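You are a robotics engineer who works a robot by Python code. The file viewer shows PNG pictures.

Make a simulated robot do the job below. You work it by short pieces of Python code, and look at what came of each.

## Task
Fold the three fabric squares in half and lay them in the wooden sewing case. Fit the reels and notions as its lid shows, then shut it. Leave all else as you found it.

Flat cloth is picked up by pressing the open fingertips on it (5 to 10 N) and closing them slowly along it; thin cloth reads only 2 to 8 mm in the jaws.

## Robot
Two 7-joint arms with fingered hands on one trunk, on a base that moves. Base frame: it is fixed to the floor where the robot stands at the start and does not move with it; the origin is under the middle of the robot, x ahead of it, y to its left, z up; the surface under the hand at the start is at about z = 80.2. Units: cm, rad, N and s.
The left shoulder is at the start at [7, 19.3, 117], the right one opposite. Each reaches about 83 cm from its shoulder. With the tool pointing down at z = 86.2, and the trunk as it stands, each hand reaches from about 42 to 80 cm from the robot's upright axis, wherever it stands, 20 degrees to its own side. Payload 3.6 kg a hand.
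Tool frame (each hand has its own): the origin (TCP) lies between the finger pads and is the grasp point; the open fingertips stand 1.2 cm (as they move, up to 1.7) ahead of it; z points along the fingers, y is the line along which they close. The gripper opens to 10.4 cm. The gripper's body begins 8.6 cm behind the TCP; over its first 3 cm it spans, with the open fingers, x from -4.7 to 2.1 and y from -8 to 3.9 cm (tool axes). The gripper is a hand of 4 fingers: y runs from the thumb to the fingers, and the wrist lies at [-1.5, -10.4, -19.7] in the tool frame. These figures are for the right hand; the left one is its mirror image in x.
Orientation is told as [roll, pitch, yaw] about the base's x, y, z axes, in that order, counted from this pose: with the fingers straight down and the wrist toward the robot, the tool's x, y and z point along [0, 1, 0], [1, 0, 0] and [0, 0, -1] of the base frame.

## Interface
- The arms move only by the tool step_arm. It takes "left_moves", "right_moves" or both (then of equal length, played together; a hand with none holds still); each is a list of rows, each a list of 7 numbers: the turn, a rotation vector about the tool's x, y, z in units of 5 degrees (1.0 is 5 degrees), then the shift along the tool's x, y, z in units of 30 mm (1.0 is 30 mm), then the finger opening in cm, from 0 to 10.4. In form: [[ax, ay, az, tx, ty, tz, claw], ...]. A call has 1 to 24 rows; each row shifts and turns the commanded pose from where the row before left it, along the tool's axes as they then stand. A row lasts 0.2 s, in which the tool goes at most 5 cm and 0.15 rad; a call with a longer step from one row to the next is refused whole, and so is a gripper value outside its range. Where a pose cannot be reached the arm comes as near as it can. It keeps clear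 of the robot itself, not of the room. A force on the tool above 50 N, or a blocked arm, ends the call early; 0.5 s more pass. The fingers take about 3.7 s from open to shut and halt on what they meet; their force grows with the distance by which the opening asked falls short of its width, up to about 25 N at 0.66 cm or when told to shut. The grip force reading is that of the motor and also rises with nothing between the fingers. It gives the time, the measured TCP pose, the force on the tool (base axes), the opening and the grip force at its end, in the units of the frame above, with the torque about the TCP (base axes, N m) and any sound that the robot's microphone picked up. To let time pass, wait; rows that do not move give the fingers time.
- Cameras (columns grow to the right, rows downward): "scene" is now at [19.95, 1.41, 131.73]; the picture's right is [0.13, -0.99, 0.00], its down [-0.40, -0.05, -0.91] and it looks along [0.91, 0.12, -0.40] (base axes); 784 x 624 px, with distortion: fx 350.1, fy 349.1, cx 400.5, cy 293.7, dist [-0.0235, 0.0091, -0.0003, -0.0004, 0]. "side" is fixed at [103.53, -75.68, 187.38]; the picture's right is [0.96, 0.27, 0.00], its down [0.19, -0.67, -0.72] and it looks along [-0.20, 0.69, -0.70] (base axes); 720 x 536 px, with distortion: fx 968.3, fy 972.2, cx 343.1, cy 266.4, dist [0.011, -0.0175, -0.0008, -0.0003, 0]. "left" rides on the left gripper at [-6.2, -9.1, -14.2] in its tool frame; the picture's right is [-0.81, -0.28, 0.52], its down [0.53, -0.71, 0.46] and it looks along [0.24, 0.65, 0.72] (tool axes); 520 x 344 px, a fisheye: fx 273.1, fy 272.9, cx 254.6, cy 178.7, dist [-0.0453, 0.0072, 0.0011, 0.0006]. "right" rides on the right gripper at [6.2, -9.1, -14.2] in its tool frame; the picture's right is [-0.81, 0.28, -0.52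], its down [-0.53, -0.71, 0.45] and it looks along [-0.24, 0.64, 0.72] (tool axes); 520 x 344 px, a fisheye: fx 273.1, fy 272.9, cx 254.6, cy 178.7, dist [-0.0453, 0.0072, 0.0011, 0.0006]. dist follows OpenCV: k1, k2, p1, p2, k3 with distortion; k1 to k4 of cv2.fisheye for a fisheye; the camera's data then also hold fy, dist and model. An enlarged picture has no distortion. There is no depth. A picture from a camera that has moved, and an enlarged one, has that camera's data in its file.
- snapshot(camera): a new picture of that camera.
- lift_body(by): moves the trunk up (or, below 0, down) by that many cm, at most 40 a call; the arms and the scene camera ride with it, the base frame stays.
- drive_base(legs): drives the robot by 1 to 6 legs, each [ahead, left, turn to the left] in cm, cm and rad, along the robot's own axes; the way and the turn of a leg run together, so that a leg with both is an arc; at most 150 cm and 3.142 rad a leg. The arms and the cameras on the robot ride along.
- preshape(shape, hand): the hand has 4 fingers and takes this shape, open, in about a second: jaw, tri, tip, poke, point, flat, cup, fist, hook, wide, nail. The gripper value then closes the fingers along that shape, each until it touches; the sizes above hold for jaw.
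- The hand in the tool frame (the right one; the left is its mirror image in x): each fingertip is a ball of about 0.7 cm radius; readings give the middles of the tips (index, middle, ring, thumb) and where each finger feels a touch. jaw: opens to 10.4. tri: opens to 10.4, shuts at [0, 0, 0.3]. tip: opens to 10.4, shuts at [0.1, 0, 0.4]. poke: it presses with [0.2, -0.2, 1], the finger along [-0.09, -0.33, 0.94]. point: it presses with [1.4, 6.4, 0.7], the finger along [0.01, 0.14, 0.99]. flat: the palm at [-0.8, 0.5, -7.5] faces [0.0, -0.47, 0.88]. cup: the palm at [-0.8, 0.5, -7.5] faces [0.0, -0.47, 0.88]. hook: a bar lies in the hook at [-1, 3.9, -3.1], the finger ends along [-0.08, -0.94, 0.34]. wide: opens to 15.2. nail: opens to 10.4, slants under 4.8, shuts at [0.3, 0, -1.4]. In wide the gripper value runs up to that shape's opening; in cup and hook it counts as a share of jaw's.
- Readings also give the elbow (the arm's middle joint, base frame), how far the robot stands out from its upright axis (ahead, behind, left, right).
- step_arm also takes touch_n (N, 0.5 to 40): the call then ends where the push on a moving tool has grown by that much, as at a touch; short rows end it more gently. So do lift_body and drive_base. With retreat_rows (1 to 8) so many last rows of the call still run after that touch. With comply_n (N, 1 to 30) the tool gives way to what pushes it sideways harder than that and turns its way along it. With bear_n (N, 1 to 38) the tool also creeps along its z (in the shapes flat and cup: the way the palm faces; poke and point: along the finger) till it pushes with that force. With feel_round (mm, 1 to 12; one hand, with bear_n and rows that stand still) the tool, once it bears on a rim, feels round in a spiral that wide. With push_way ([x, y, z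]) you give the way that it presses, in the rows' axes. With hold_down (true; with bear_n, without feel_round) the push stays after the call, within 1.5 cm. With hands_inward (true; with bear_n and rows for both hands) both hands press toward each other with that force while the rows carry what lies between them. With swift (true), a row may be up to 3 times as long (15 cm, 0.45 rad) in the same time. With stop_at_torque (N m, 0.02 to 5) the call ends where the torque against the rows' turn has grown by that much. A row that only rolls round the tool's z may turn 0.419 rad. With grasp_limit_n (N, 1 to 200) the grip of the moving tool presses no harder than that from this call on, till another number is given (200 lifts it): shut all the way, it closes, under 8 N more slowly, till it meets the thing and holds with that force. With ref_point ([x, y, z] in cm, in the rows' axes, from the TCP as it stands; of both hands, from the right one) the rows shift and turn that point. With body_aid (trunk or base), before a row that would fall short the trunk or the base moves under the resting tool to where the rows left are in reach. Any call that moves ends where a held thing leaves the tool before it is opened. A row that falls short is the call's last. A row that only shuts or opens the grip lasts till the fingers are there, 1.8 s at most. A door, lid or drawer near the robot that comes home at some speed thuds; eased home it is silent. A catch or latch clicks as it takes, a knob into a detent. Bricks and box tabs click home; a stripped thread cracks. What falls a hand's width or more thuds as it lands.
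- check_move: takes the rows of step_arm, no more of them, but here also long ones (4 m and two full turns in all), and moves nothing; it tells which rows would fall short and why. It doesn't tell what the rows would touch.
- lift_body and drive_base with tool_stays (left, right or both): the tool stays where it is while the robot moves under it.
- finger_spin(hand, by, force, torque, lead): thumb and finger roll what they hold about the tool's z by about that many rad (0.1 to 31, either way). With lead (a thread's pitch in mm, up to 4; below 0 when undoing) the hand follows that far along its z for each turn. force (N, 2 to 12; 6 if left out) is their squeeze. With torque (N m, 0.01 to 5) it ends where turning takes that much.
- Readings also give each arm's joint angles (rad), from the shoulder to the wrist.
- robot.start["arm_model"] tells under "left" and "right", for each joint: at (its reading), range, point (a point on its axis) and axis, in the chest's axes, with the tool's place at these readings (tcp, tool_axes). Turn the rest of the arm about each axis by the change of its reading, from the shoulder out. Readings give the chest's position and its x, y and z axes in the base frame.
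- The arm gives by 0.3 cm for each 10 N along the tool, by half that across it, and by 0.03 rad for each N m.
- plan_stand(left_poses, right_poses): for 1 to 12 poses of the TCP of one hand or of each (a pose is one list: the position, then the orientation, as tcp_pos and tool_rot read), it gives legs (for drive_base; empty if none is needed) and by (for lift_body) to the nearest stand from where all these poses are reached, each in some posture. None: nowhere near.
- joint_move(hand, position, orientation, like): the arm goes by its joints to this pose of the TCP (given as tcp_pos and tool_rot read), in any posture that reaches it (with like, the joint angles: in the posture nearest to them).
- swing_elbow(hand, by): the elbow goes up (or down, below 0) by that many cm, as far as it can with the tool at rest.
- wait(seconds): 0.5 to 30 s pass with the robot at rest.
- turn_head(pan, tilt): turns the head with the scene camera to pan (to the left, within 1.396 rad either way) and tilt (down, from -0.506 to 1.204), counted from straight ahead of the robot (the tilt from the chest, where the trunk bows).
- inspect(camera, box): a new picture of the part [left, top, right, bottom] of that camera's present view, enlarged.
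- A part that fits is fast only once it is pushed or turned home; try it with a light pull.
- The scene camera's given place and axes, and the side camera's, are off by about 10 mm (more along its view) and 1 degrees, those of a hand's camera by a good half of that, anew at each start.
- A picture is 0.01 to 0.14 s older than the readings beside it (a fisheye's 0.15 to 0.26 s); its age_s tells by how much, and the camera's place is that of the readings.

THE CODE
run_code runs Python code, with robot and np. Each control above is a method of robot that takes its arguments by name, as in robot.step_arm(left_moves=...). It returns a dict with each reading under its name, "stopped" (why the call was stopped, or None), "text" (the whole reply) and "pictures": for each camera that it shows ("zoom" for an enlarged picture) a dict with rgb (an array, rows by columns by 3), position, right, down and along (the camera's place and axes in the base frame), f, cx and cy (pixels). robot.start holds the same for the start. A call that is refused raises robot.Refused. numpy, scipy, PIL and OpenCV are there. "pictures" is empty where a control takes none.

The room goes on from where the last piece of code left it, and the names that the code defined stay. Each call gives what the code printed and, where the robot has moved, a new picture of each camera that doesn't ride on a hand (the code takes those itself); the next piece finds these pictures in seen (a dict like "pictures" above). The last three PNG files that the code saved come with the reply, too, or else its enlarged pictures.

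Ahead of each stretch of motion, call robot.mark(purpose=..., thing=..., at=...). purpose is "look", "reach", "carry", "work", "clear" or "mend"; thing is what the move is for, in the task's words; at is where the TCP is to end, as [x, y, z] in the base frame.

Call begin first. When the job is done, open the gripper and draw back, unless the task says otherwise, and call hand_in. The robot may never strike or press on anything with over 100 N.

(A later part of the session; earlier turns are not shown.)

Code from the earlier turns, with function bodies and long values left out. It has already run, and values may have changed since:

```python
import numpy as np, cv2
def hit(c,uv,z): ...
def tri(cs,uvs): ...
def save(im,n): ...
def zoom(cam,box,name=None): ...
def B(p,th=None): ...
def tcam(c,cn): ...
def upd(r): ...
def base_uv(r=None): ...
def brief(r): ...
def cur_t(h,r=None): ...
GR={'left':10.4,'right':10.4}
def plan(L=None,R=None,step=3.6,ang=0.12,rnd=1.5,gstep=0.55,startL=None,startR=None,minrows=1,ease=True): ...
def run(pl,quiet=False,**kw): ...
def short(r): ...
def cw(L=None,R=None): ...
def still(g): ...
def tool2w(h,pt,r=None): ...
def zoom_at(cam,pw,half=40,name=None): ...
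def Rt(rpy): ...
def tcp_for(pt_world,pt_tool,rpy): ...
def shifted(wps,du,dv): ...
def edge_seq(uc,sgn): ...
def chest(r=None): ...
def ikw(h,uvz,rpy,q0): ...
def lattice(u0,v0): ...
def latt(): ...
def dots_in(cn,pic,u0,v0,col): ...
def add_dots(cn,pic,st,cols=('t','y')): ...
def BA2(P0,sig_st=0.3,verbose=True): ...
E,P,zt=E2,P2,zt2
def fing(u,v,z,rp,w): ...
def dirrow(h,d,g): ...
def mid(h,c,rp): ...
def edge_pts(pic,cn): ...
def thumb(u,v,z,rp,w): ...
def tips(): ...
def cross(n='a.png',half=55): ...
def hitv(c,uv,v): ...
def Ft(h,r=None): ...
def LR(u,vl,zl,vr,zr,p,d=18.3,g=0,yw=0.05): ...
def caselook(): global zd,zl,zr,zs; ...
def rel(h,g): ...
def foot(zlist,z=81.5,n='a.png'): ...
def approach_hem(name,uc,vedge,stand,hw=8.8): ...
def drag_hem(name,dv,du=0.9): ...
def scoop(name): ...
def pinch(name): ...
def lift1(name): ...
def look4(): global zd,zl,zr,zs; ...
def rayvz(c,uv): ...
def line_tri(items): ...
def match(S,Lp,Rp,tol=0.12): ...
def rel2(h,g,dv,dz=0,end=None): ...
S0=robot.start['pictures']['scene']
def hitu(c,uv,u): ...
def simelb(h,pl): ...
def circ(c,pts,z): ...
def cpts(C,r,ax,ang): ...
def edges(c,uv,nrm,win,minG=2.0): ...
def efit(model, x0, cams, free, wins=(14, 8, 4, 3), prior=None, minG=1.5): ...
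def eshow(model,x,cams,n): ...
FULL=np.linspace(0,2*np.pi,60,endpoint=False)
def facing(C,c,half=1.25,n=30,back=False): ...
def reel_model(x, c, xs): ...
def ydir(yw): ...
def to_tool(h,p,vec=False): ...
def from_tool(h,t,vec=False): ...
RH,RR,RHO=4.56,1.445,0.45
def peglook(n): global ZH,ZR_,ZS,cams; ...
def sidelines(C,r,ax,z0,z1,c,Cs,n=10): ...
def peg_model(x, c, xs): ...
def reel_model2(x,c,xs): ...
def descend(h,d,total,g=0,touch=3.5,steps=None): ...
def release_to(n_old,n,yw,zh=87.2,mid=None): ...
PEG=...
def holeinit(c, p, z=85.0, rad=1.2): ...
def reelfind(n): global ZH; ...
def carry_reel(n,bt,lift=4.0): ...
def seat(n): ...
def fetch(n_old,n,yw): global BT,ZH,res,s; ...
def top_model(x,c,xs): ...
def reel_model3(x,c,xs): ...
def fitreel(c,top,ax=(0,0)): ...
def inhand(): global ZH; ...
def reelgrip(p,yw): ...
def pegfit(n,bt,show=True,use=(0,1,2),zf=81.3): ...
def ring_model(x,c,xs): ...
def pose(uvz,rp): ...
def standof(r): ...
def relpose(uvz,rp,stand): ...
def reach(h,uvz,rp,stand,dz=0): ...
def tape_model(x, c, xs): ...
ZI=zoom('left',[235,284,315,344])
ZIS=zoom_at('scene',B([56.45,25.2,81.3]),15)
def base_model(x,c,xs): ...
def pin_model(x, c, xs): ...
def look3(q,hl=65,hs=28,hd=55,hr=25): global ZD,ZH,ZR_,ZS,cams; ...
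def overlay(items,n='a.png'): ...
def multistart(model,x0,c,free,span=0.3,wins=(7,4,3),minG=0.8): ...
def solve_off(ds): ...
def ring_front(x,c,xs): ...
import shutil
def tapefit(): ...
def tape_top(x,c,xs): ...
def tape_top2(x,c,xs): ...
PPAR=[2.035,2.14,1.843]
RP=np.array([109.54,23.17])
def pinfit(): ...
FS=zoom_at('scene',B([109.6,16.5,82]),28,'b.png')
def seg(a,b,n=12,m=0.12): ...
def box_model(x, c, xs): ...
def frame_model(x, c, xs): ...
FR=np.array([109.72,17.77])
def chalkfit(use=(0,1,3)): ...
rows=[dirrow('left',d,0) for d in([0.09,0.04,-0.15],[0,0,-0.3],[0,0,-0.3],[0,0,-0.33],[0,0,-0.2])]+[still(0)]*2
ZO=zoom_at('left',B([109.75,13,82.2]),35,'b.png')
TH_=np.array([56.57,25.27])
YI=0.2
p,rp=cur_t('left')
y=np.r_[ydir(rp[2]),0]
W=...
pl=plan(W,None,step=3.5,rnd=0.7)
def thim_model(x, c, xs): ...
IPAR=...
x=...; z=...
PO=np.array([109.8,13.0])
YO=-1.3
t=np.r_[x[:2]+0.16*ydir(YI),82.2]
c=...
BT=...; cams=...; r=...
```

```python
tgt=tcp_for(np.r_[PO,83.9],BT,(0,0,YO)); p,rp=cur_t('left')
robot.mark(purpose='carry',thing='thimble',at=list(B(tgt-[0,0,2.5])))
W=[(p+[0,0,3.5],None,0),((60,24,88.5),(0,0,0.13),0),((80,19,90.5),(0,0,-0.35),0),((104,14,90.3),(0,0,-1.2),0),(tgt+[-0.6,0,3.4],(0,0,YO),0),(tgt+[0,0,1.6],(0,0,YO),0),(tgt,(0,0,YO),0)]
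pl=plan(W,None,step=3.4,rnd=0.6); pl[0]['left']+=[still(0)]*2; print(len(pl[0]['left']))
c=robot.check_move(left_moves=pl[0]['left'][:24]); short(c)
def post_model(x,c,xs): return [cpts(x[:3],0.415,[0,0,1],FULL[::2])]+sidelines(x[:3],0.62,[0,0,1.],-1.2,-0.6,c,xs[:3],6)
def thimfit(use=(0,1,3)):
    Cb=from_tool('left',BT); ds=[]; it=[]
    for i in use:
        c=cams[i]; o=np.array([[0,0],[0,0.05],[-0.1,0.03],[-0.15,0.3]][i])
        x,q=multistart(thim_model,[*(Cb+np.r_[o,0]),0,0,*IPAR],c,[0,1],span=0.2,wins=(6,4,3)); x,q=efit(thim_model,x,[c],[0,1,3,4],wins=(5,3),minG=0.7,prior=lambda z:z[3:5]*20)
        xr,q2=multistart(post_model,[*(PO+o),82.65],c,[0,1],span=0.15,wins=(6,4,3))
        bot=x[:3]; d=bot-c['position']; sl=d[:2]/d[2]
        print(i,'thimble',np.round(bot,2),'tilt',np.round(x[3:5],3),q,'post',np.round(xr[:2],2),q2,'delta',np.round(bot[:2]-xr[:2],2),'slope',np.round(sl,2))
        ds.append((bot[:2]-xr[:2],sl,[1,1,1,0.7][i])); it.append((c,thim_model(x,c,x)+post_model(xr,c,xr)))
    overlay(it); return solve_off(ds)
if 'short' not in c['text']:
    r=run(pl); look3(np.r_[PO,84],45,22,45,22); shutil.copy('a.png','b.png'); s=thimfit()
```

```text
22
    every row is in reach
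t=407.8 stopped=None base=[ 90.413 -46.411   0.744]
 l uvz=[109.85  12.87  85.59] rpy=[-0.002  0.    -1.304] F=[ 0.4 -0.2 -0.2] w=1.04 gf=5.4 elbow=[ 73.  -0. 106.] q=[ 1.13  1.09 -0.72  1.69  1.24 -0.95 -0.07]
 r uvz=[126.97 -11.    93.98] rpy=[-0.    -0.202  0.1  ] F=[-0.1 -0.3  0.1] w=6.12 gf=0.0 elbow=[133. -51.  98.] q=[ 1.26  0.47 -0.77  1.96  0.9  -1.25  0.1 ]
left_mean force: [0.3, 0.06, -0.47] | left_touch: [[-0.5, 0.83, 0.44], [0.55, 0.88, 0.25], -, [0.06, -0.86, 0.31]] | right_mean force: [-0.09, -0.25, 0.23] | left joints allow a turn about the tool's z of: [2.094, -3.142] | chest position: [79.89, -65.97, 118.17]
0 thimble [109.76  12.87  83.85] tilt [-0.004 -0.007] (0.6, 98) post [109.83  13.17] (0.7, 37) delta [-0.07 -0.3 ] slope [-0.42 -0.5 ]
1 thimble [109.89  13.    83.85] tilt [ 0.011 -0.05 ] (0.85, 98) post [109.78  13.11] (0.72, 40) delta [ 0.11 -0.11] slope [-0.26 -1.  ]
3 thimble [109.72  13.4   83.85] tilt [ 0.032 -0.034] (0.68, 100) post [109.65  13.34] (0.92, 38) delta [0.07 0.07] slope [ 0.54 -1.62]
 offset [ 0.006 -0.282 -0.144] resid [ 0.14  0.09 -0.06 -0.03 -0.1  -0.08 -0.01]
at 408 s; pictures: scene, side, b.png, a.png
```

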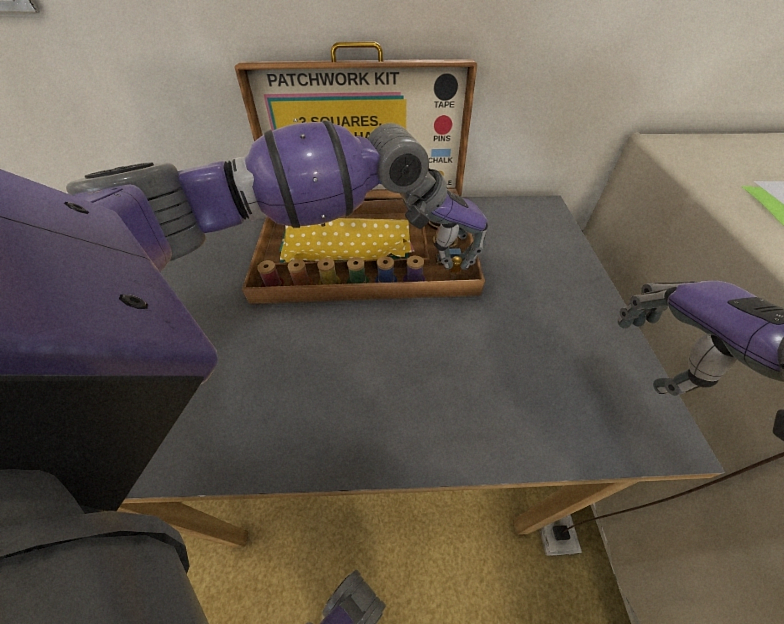

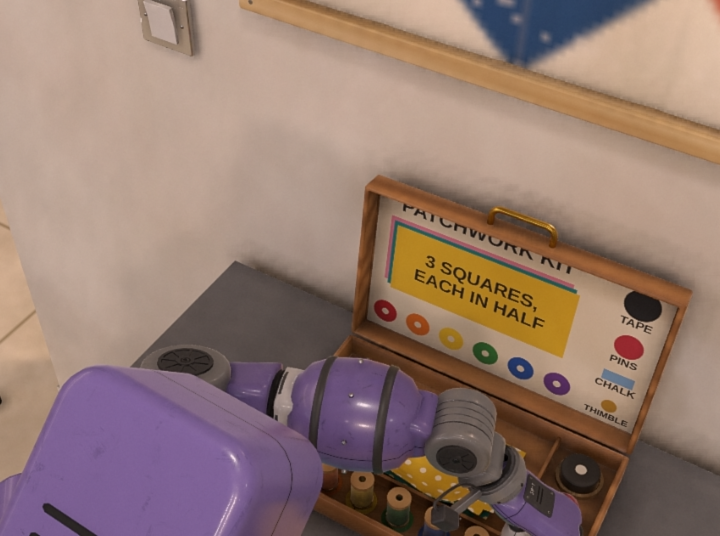

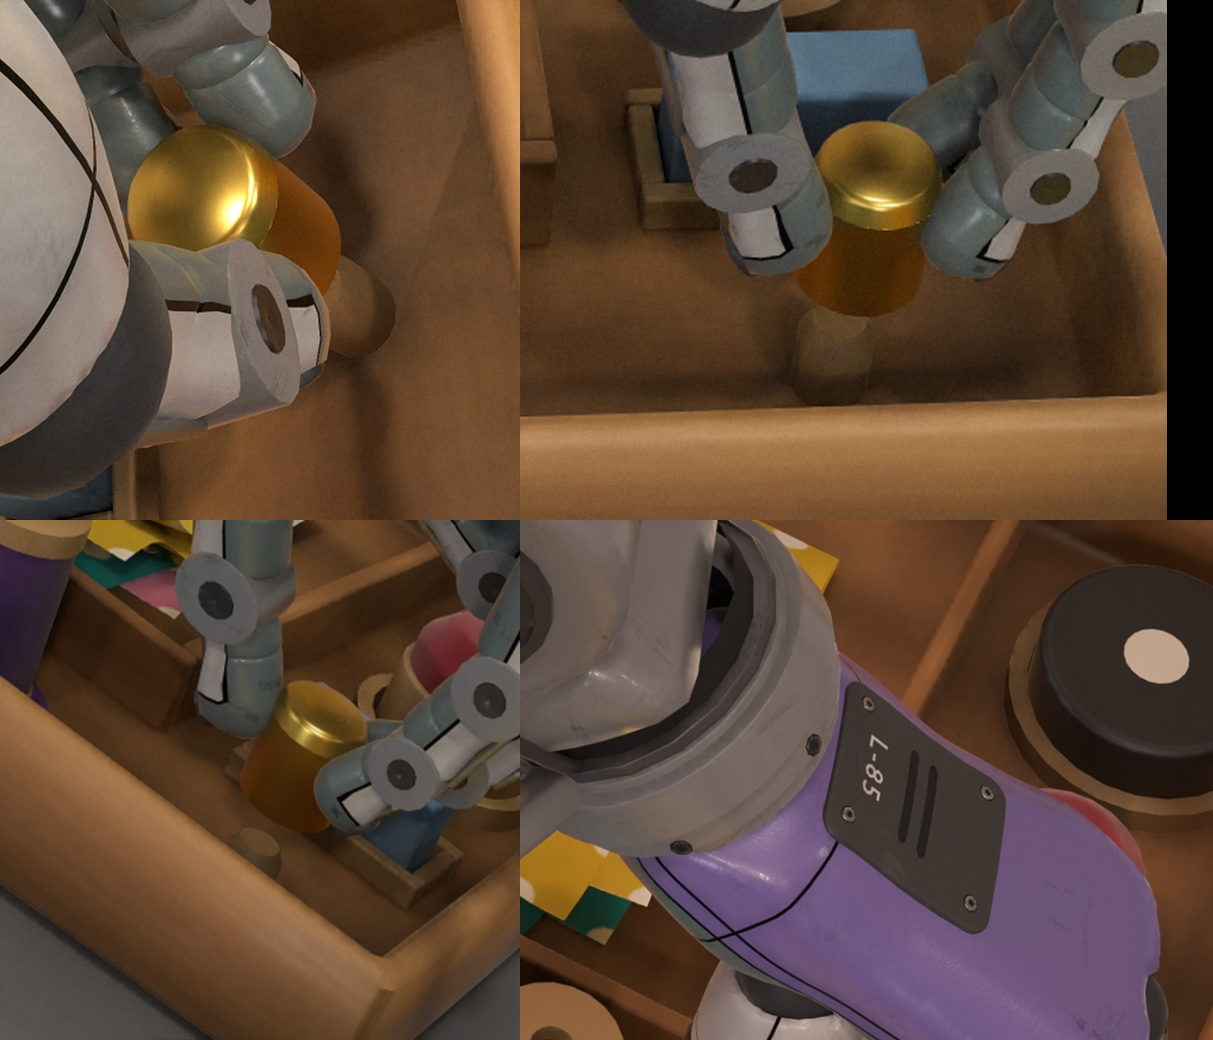

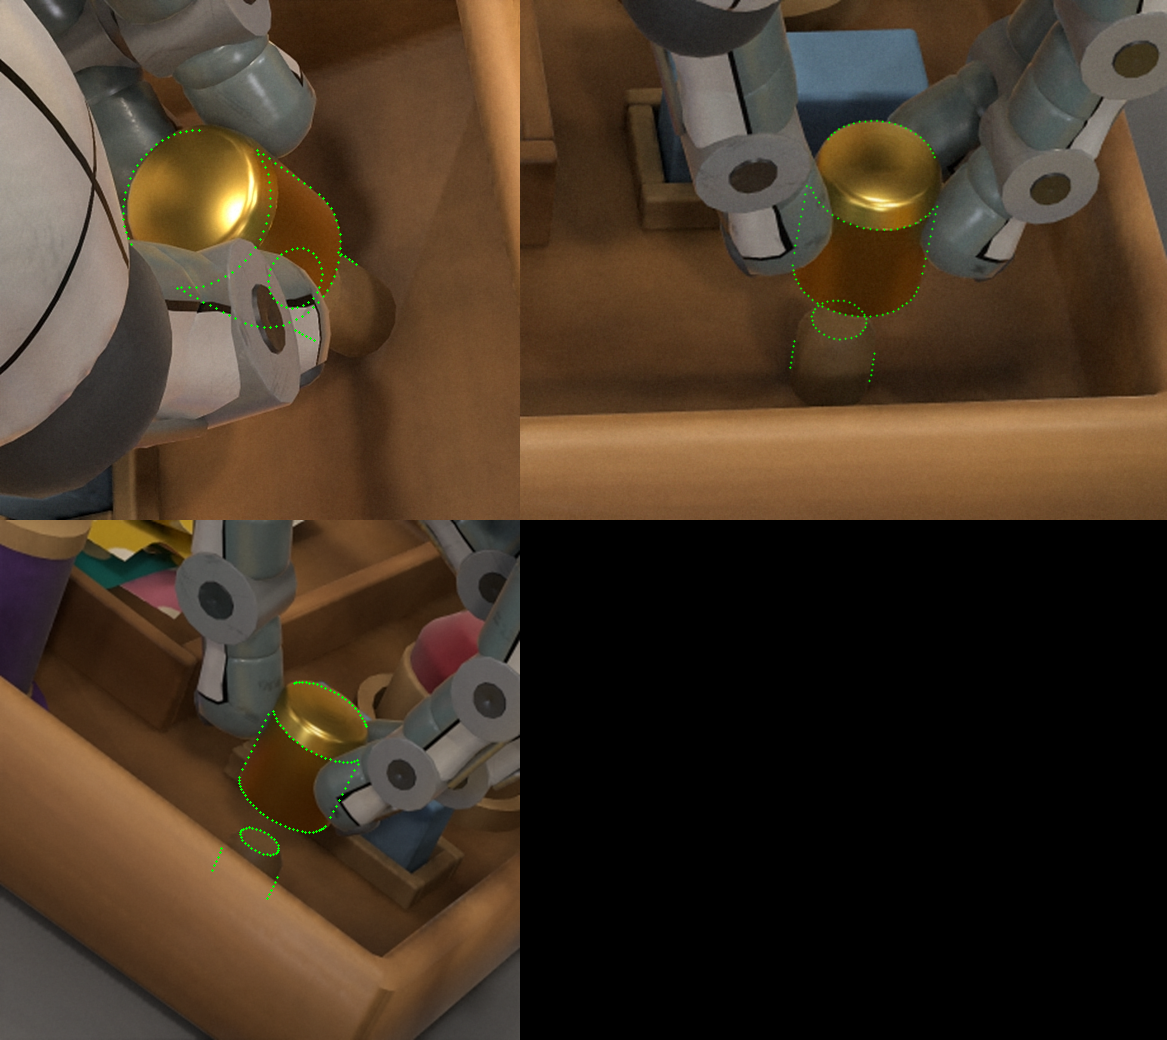

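```python
def post2(x,c,xs): # top centre, height, r
    return [cpts(x[:3],0.415,[0,0,1],FULL[::2]),cpts(x[:3]-[0,0,x[3]],x[4],[0,0,1],facing(xs[:3],c,1.3,20))]
for nm,c in(('ZO',tcam(ZO,'left')),('FS',tcam(FS,'scene')),('z',tcam(z,'scene'))):
    x,q=efit(post2,[109.8,13.05,82.7,1.4,0.62],[c],[0,1],wins=(16,8),minG=0.5); x,q=efit(post2,x,[c],[0,1,3,4],wins=(8,5,3),minG=0.5); print(nm,np.round(x,3),q)
print(circ(cams[0],[(396,315),(385,280),(378,349),(350,358),(392,335)],81.3))
x,q=efit(base_model,[109.85,13.05,81.3,0.62],[cams[0]],[0,1],wins=(14,8,4),minG=0.5); print('left base',np.round(x,3),q)
xt,q=efit(thim_model,[109.85,12.9,83.85,0,-0.04,*IPAR],[cams[0]],[0,1,3,4],wins=(8,5,3),minG=0.7,prior=lambda z:(z[3:5]-[0.015,-0.04])*30); print('left thimble',np.round(xt,3),q)
overlay([(cams[0],thim_model(xt,cams[0],xt)+base_model(x,cams[0],x))])
```

```text
ZO [109.842  13.009  82.7     1.377   0.605] (0.92, 50)
FS [109.758  13.065  82.7     1.348   0.617] (0.86, 50)
z [109.756  13.058  82.7     1.278   0.652] (0.9, 50)
(array([109.62,  12.9 ]), np.float64(1.25), np.float64(0.02))
left base [109.808  13.215  81.3     0.62 ] (0.69, 36)
left thimble [109.77   12.89   83.85    0.008  -0.054   0.965   1.9     2.303   0.845] (0.87, 100)
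at 408 s; pictures: a.png
```

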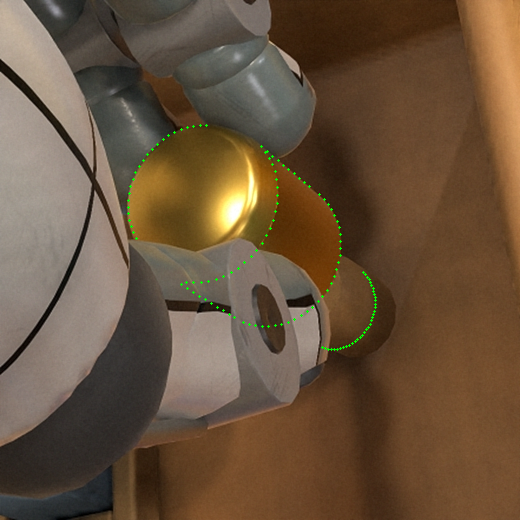

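```python
rows=[dirrow('left',d,0) for d in([-0.08,0.06,-0.3],[-0.04,0.04,-0.45],[0,0,-0.4],[0,0,-0.4],[0,0,-0.4],[0,0,-0.35],[0,0,-0.2])]+[still(0)]*2
r=upd(robot.step_arm(left_moves=rows,touch_n=3)); brief(r); print(np.round(from_tool('left',BT),2)); look3(np.r_[PO,83],60,30,45,28)
```

```text
t=409.8 stopped=None base=[ 90.413 -46.411   0.744]
 l uvz=[109.69  12.99  83.13] rpy=[-0.002  0.    -1.302] F=[ 0.3 -0.1 -0.3] w=1.01 gf=5.6 elbow=[ 73.  -1. 105.] q=[ 1.09  1.07 -0.73  1.65  1.22 -0.9  -0.09]
 r uvz=[126.97 -11.    93.98] rpy=[-0.    -0.202  0.1  ] F=[-0.1 -0.4  0.3] w=6.12 gf=0.1 elbow=[133. -51.  98.] q=[ 1.26  0.47 -0.77  1.96  0.9  -1.25  0.1 ]
left_mean force: [0.31, -0.12, -0.34] | left_touch: [[-0.55, 0.88, 0.37], [0.45, 0.9, 0.45], -, [0.08, -0.88, 0.35]] | right_mean force: [-0.07, -0.26, 0.28] | left joints allow a turn about the tool's z of: [1.745, -3.491] | chest position: [79.89, -65.97, 118.17]
[109.66  13.01  81.39]
at 410 s; pictures: scene, side, a.png
```

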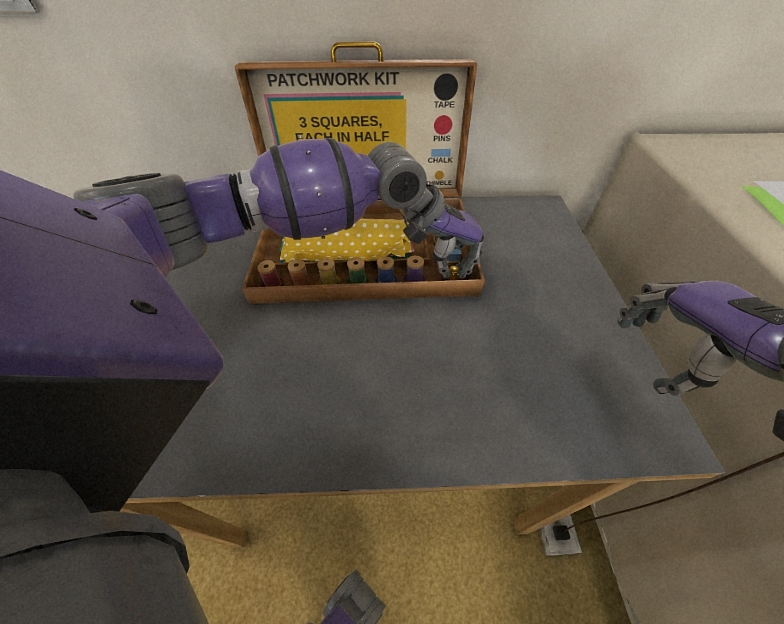

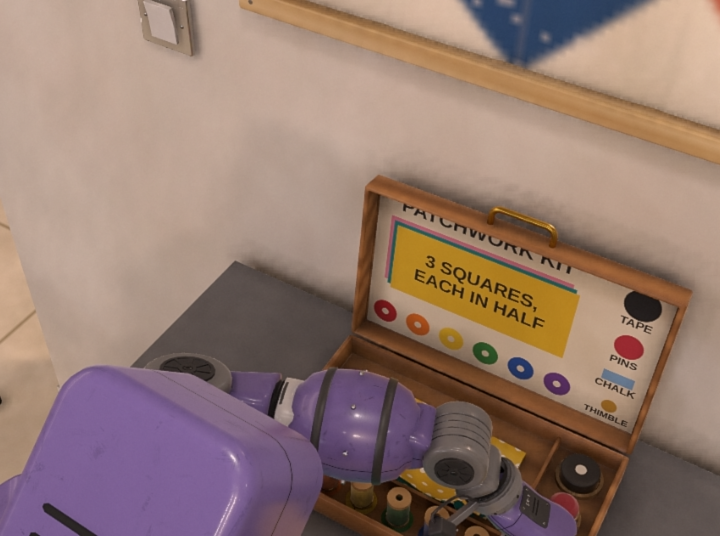

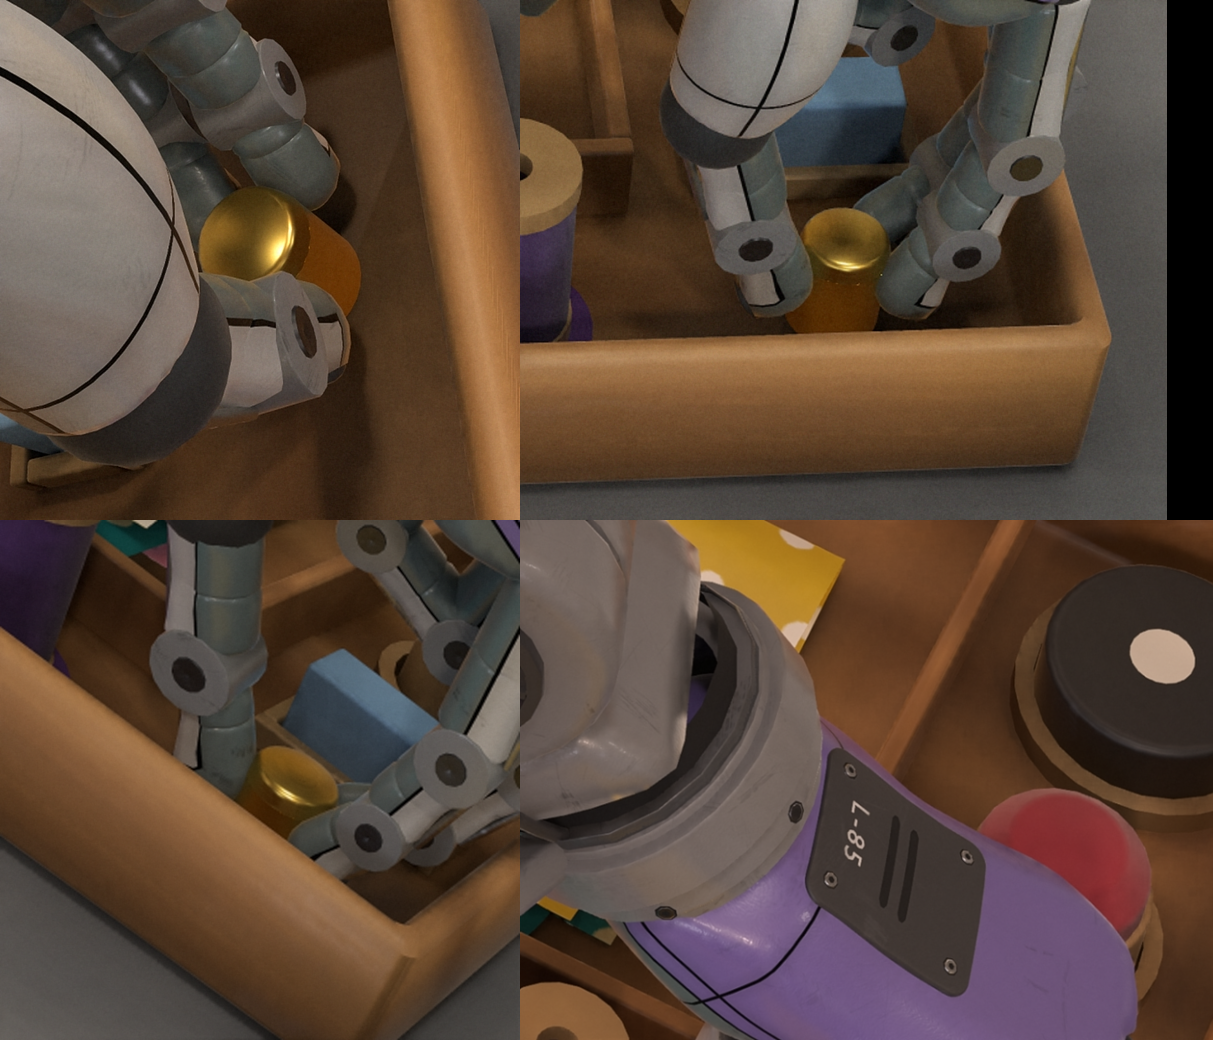

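```python
HS=zoom('scene',[318,28,398,84],'a.png'); HD=zoom('side',[470,185,580,267],'b.png'); GD=zoom('side',[590,270,720,470],'c.png')
```

```text
at 410 s; pictures: a.png, b.png, c.png
```

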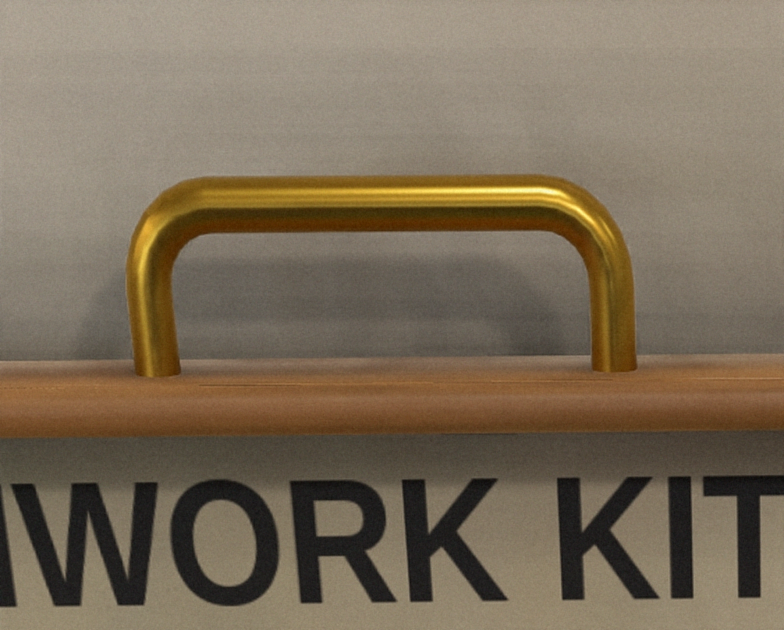

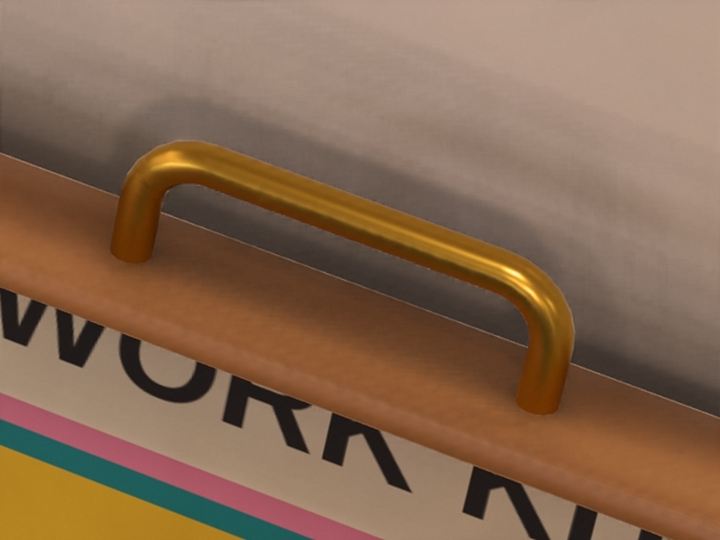

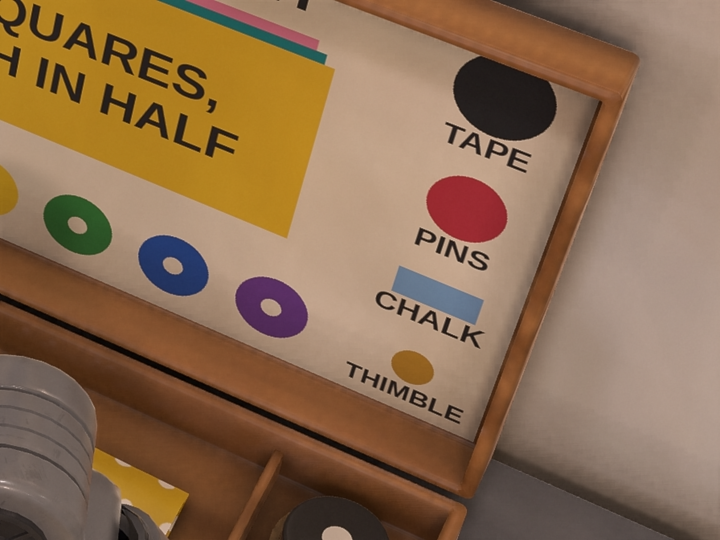

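```python
a,d=tcam(HS,'scene'),tcam(HD,'side')
print('post L',tri([a,d],[(158,371),(131,248)])); print('post R',tri([a,d],[(614,366),(539,400)]))
print('bar',line_tri([(a,(380,204)),(d,(365,222))]))
print('lid back edge',line_tri([(a,(380,357)),(d,(340,282))]))
print('lid front edge',line_tri([(a,(380,385)),(d,(310,366))]))
print('shadow',line_tri([(a,(340,256)),(d,(350,152))]))
print('bar dia',np.linalg.norm(hitv(a,[(380,176)],39)-hitv(a,[(380,232)],39)))
SS=robot.snapshot(camera='scene')['pictures']['scene']; SD=robot.snapshot(camera='side')['pictures']['side']
g=tcam(GD,'side'); print('hinge',hitv(g,[(467,500),(465,510)],34.2)); print(hit(g,[(467,508)],84.35),hit(g,[(495,455)],80.45))
print('rod',tri([tcam(SD,'side'),tcam(S0,'scene')],[(244,4),(268,172)]))
print(P.keys())
```

```text
post L (array([ 89.50106896,  38.74253232, 108.99492819]), [0.08, 0.08])
post R (array([ 97.51596314,  38.85440383, 109.00022767]), [0.05, 0.05])
bar (array([ 39.13, 111.31]), [93.6, 93.6], array([0., 0.]))
lid back edge (array([ 40.17, 108.78]), [93.4, 93.0], array([-0., -0.]))
lid front edge (array([ 37.43, 109.1 ]), [93.5, 93.6], array([0., 0.]))
shadow (array([ 42.6 , 109.71]), [92.6, 92.0], array([-0.,  0.]))
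bar dia 0.8007741804676436
hinge [[113.86196557  34.2         84.64810408]
 [113.93085119  34.2         83.892481  ]]
[[113.99718569  34.0016639   84.35      ]] [[113.91588119  40.76500199  80.45      ]]
rod (array([ 55.04867256,  37.92456045, 128.33247759]), [0.08, 0.08])
dict_keys(['baseO', 'baseR', 'baseY', 'blue', 'cFL', 'cFR', 'divB', 'divC', 'divL', 'dotP', 'dotR', 'flBL', 'green', 'hanL', 'hanR', 'lidBL', 'lidTL', 'orange', 'pBL', 'pBR', 'pFL', 'pFR', 'pegB', 'pegG', 'pegO', 'pegP', 'pegR', 'pegY', 'post', 'purple', 'red', 'ringP', 'ringT', 'tBL', 'tBR', 'tFL', 'tFR', 'tape', 'yBL', 'yBR', 'yFL', 'yFR', 'yellow'])
at 410 s; pictures: none, as the robot has not moved
```

```python
HG=np.array([34.2,84.1]); BAR=np.array([39.1,111.05]); UB=93.55
RB=np.linalg.norm(BAR-HG); A0=np.arctan2(BAR[1]-HG[1],HG[0]-BAR[0]); A1=np.arcsin(1.7/RB); print(RB,np.degrees([A0,A1]))
BTOOL=np.array([0,-0.08,-0.35])
def barpose(a,pitch):
    rp=(0,pitch,0); return tcp_for([UB,HG[0]-RB*np.cos(a),HG[1]+RB*np.sin(a)],BTOOL,rp),rp
def arc(n=10,p0=-0.42,p1=-0.72):
    return [(*barpose(A0+(A1-A0)*f,p0+(p1-p0)*f),0) for f in np.linspace(0,1,n)]
b=base_uv()
for st in[b,(b[0]-5.9,b[1]-5.4,b[2]),(b[0]-7.4,b[1]-6.8,b[2]),(b[0]-2,b[1]-7.5,b[2]),(b[0],b[1],1.2),(b[0],b[1]-2,1.15)]:
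    st=np.array(st); W=[((105,12,95),(0,-0.1,-1.0),2),((95,28,113),(0,-0.42,0),2)]+arc()
    print(np.round(st,2),end=''); cw([(*relpose(w[0],w[1],st),w[2]) for w in W],None)
```

```text
27.391832724372424 [100.30484647   3.55819426]
[ 90.41 -46.41   0.74]    left hand would fall short: row 9, 10, 11 (row 9: joint 4 at its end (1 is at the shoulder); short by 2.4 cm and 0.017 rad; another posture of the arm reaches the last pose; with body_aid the robot looks for a place from which the rows are in reach)
[ 84.51 -51.81   0.74]    every row is in reach
[ 83.01 -53.21   0.74]    every row is in reach
[ 88.41 -53.91   0.74]    every row is in reach
[ 90.41 -46.41   1.2 ]    every row is in reach
[ 90.41 -48.41   1.15]    every row is in reach
at 410 s; pictures: scene, side
```

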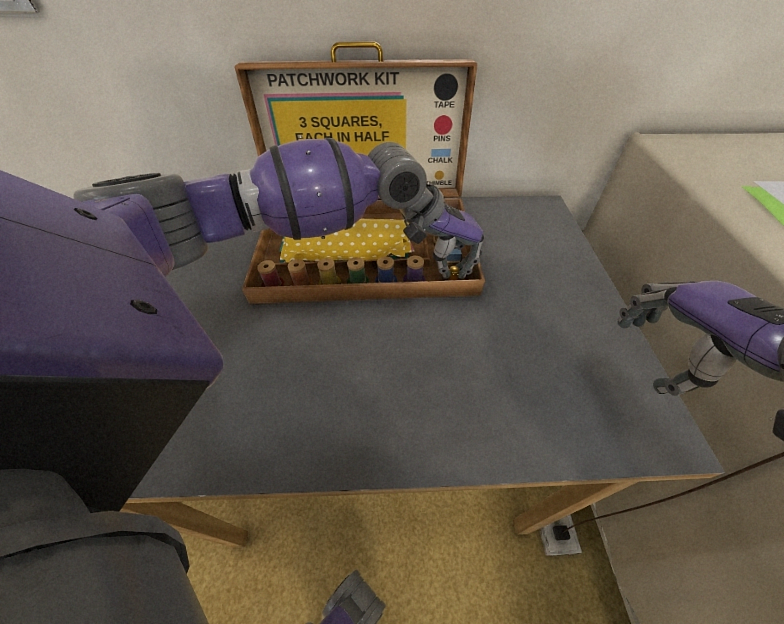

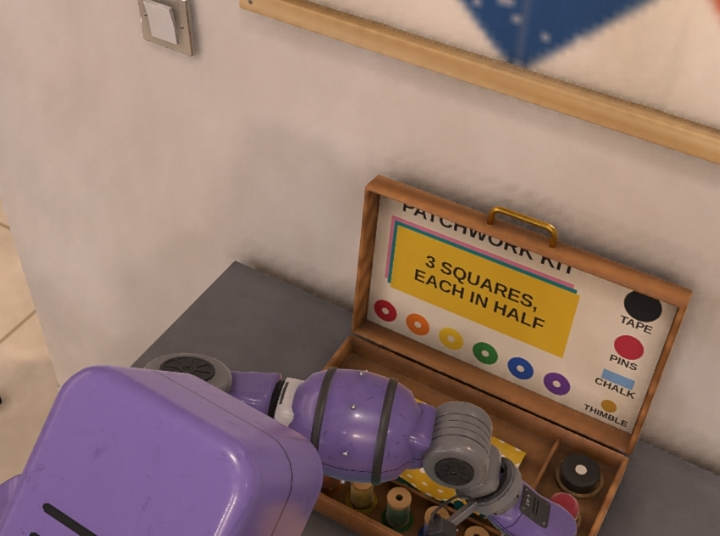

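```python
p,rp=cur_t('left'); y=np.r_[ydir(rp[2]),0]
robot.mark(purpose='clear',thing='thimble',at=list(B(p+[0,0,4])))
r=upd(robot.step_arm(left_moves=[still(1.9)])); GR['left']=1.9
g0,rp0=barpose(A0,-0.42); zt=Rt(rp0)[:,2]
robot.mark(purpose='reach',thing='sewing case lid',at=list(B(g0)))
W=[(p+[0,0,3.0],None,2.1),((108,16,92),(0,-0.05,-1.1),2.0),((104,23,103),(0,-0.22,-0.6),1.8)]
r=run(plan(W,None,step=3.2,rnd=0.8))
if not r['stopped']:
    r=upd(robot.drive_base(legs=[[-9.0,0,0]])); brief(r)
    pre=g0-zt*2.8
    W=[(pre+[0.5,-7,1.5],(0,-0.4,-0.08),1.6),(pre+[0,-1.2,1.0],rp0,1.5),(pre,rp0,1.5)]
    pl=plan(W,None,step=3.0,rnd=0.7); pl[0]['left']+=[still(1.5)]*2; c=robot.check_move(left_moves=pl[0]['left']); short(c)
    if 'short' not in c['text']:
        r=run(pl); print(r['left_fingertips']); ZH=zoom_at('left',B([UB,39.1,110.5]),85,'a.png'); z=zoom_at('scene',B([94,22,83]),135,'b.png'); z2=zoom('side',[250,330,650,536],'c.png')
```

```text
t=413.8 stopped=None base=[ 90.413 -46.411   0.744]
 l uvz=[104.04  22.93 103.  ] rpy=[-0.002 -0.223 -0.602] F=[ 0.  -0.8 -0.3] w=2.00 gf=0.0 elbow=[ 69.   0. 112.] q=[ 1.28  1.29 -0.56  1.83  0.92 -1.16  0.68]
 r uvz=[126.96 -11.    93.99] rpy=[-0.    -0.202  0.1  ] F=[-0.2 -0.3  0.2] w=6.12 gf=0.1 elbow=[133. -51.  98.] q=[ 1.26  0.47 -0.76  1.96  0.9  -1.25  0.1 ]
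left joints allow a turn about the tool's z of: [2.269, -2.967] | chest position: [79.89, -65.97, 118.11]
t=415.3 stopped=None base=[ 83.956 -52.758   0.742]
 l uvz=[ 97.27  16.77 103.05] rpy=[ 0.    -0.223 -0.604] F=[ 0.  -0.4 -0.6] w=2.00 gf=0.1 elbow=[ 63.  -6. 112.] q=[ 1.28  1.29 -0.56  1.83  0.92 -1.16  0.67]
 r uvz=[120.21 -17.17  94.02] rpy=[ 0.    -0.204  0.1  ] F=[ 0.3 -0.2  0.3] w=6.12 gf=0.0 elbow=[126. -57.  98.] q=[ 1.26  0.47 -0.76  1.96  0.9  -1.25  0.1 ]
chest position: [71.76, -70.18, 118.12]
    every row is in reach
t=418.0 stopped=None base=[ 83.922 -52.788   0.742]
 l uvz=[ 93.62  38.17 113.28] rpy=[-0.    -0.419  0.   ] F=[ 0.2 -1.1 -0.4] w=1.39 gf=0.2 elbow=[ 79.  -3. 116.] q=[ 1.91  0.8  -0.65  0.79  0.28 -1.13  0.6 ]
 r uvz=[120.22 -17.15  93.98] rpy=[-0.    -0.202  0.1  ] F=[ 0.3 -0.2  0.2] w=6.12 gf=0.1 elbow=[126. -57.  98.] q=[ 1.26  0.47 -0.76  1.96  0.9  -1.25  0.1 ]
left_mean force: [-0.01, -0.63, -0.68] | right_mean force: [0.13, -0.21, 0.14] | left joints allow a turn about the tool's z of: [0.698, -0.524] | chest position: [71.79, -70.15, 118.11]
[[-0.92, 1.45, 0.38], [0.88, 1.51, 0.36], [2.51, -0.7, -5.47], [0.05, -1.58, 0.26]]
at 418 s; pictures: scene, side, a.png, b.png, c.png
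```

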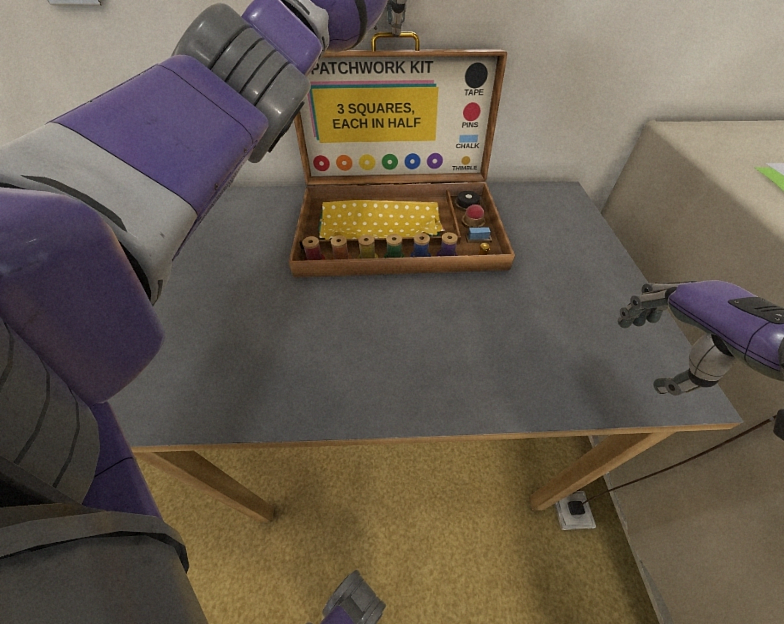

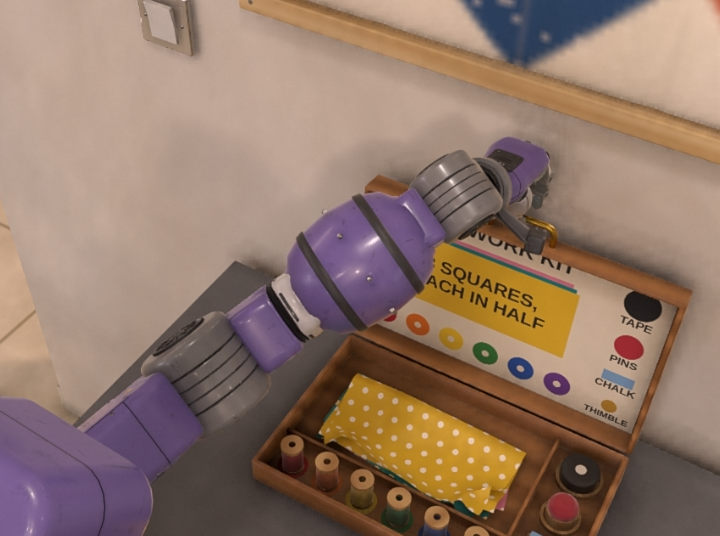

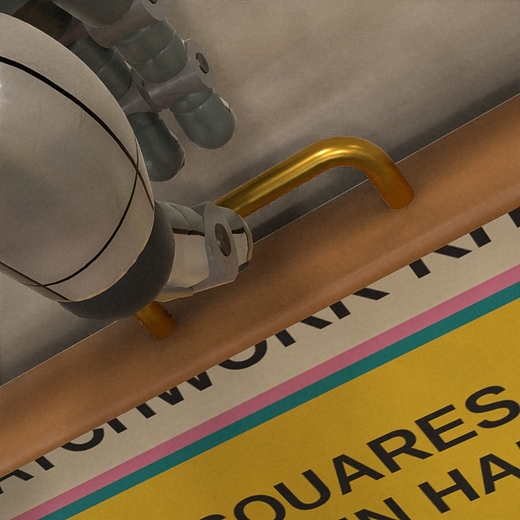

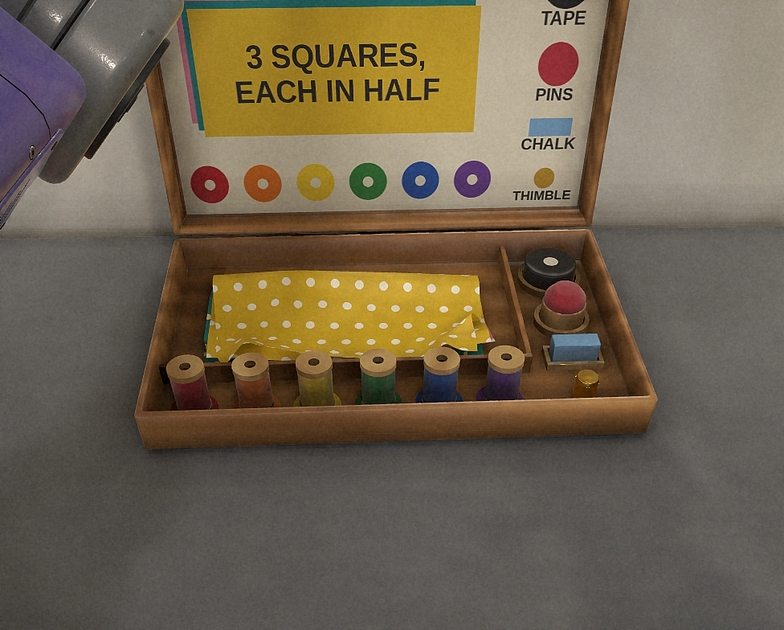

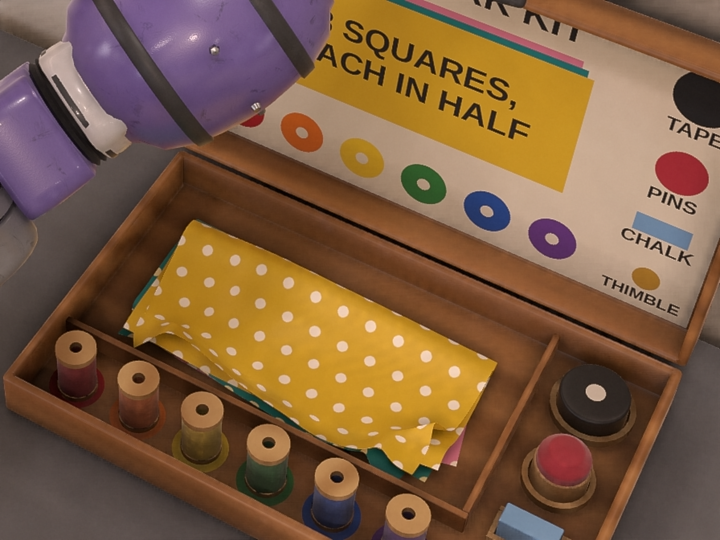

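```python
for n in PEG:
    q=B(np.r_[PEG[n],84]); cs=[tcam(zoom_at(cn,q,hf),cn) for cn,hf in(('scene',22),('right',22),('side',30))]; ds=[]
    for c,o in zip(cs,([0,0.05],[-0.2,0.3],[-0.1,0])):
        x,qq=multistart(top_model,[*(np.array(PEG[n])+o),85.86,0,0,RH,RR,RHO],c,[0,1],span=0.25); ds.append((np.round(x[:2]-PEG[n],2).tolist(),qq[0]))
    print(n,ds)
za=zoom_at('scene',B([109.6,21,82.5]),42); zb=zoom_at('right',B([109.6,20,82.5]),42); zc=zoom_at('side',B([109.6,25,82.5]),60)
cs=[tcam(za,'scene'),tcam(zb,'right'),tcam(zc,'side')]; it=[]
for c,o in zip(cs,([0,0.05],[-0.15,0.3],[-0.1,0])):
    o=np.array(o)
    x,qq=multistart(pin_model,[*(RP+o+0.1),81.3,0,0,*PPAR],c,[0,1],span=0.2); 
    def cup(x,c,xs): return pin_model(x,c,xs)[1:]
    x,qq=multistart(cup,[*(RP+o+0.1),81.3,0,0,*PPAR],c,[0,1],span=0.2)
    xr,q2=multistart(ring_front,[*(RP+o+0.08),82.0,2.105,2.52],c,[0,1],span=0.15)
    xt,q3=multistart(thim_model,[*(PO+o),81.3,0,0,*IPAR],c,[0,1],span=0.15)
    print('pin-ring',np.round(x[:2]-xr[:2],2),qq,q2,'thimble',np.round(xt[:2],2),q3); it.append((c,cup(x,c,x)+ring_front(xr,c,xr)+thim_model(xt,c,xt)))
overlay(it)
c=tcam(ZH,'left'); print('posts by hand cam',hit(c,[(399,199),(162,327)],109.0),'bar',hit(c,[(280,176)],111.3))
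```

```text
red [([0.24, -0.24], 0.99), ([-0.31, 0.19], 1.0), ([0.1, -0.25], 0.99)]
orange [([0.21, -0.17], 0.99), ([-0.26, 0.25], 1.0), ([0.07, -0.2], 1.0)]
yellow [([0.15, -0.08], 1.0), ([-0.25, 0.34], 0.98), ([0.0, -0.1], 1.0)]
green [([0.15, -0.0], 1.0), ([-0.16, 0.4], 0.96), ([0.01, -0.03], 1.0)]
blue [([0.14, 0.12], 0.99), ([-0.1, 0.51], 0.99), ([0.01, 0.09], 1.0)]
purple [([0.24, 0.13], 0.99), ([0.06, 0.51], 1.0), ([0.1, 0.11], 1.0)]
pin-ring [0.05 0.22] (1.0, 36) (0.94, 88) thimble [109.76  13.09] (0.85, 98)
pin-ring [-0.    0.28] (1.0, 36) (0.75, 65) thimble [109.7   13.36] (0.79, 89)
pin-ring [0.01 0.17] (1.0, 36) (1.0, 88) thimble [109.55  12.85] (nan, 0)
posts by hand cam [[ 97.57903832  38.6517243  109.        ]
 [ 89.54948723  38.61519266 109.        ]] bar [[ 95.27579994  39.11400479 111.3       ]]
at 418 s; pictures: a.png
```

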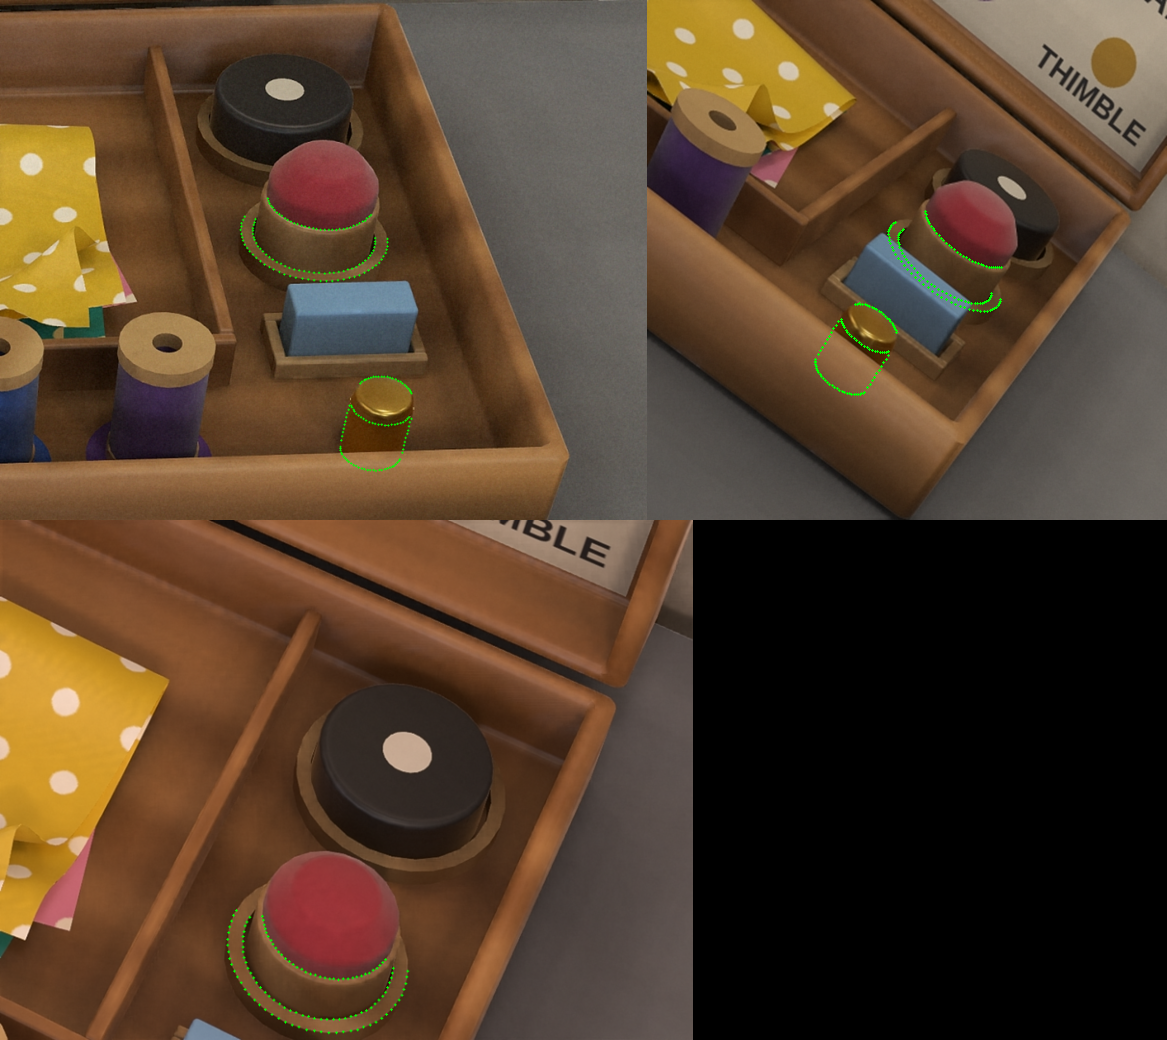

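```python
r=run(plan([(g0,rp0,1.5)],None,step=0.7,rnd=0),touch_n=3)
if not r['stopped']:
    r=upd(robot.step_arm(left_moves=[still(0),still(0),still(0)],grasp_limit_n=6)); GR['left']=0; brief(r)
print(r['left_fingertips']); tips()
ZH=zoom_at('left',B([UB,39.1,110.5]),60); ZS=zoom_at('scene',B([UB,39.1,111]),35); ZR_=zoom_at('right',B([UB,39.1,111]),30)
save(np.hstack([ZH['rgb'],cv2.resize(ZS['rgb'],(647,520)),ZR_['rgb']]),'a.png')
```

```text
t=419.8 stopped=stopped in row 6 (left hand): the force on the tool changed by as much as was asked; the commanded pose now lies on the row's line, as far along as the tool got base=[ 83.932 -52.785   0.742]
 l uvz=[ 93.51  39.06 111.24] rpy=[-0.002 -0.421  0.   ] F=[-0.1 -1.7 -0.5] w=1.36 gf=0.1 elbow=[ 79.  -3. 116.] q=[ 1.88  0.78 -0.64  0.74  0.27 -1.06  0.61]
 r uvz=[120.24 -17.15  93.98] rpy=[-0.    -0.202  0.1  ] F=[ 0.2 -0.4  0.1] w=6.12 gf=0.1 elbow=[126. -57.  98.] q=[ 1.26  0.47 -0.76  1.96  0.9  -1.25  0.1 ]
left_touch: [-, [0.73, 5.04, -2.73], -, -] | left joints allow a turn about the tool's z of: [0.698, -0.349] | chest position: [71.8, -70.17, 118.11] | stopped in row 6 (left hand): the force on the tool changed by as much as was asked; the commanded pose now lies on the row's line, as far along as the tool got
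[[-0.92, 1.45, 0.38], [0.84, 1.46, 0.47], [2.51, -0.7, -5.47], [0.05, -1.58, 0.26]]
left [[94.43, 40.54, 111.49], [92.67, 40.59, 111.41], [90.99, 36.19, 115.94], [93.46, 37.73, 110.36]]
right [[119.3, -13.38, 94.36], [120.93, -13.22, 94.32], [122.61, -13.1, 94.81], [120.61, -20.92, 92.85]]
at 420 s; pictures: scene, side, a.png
```

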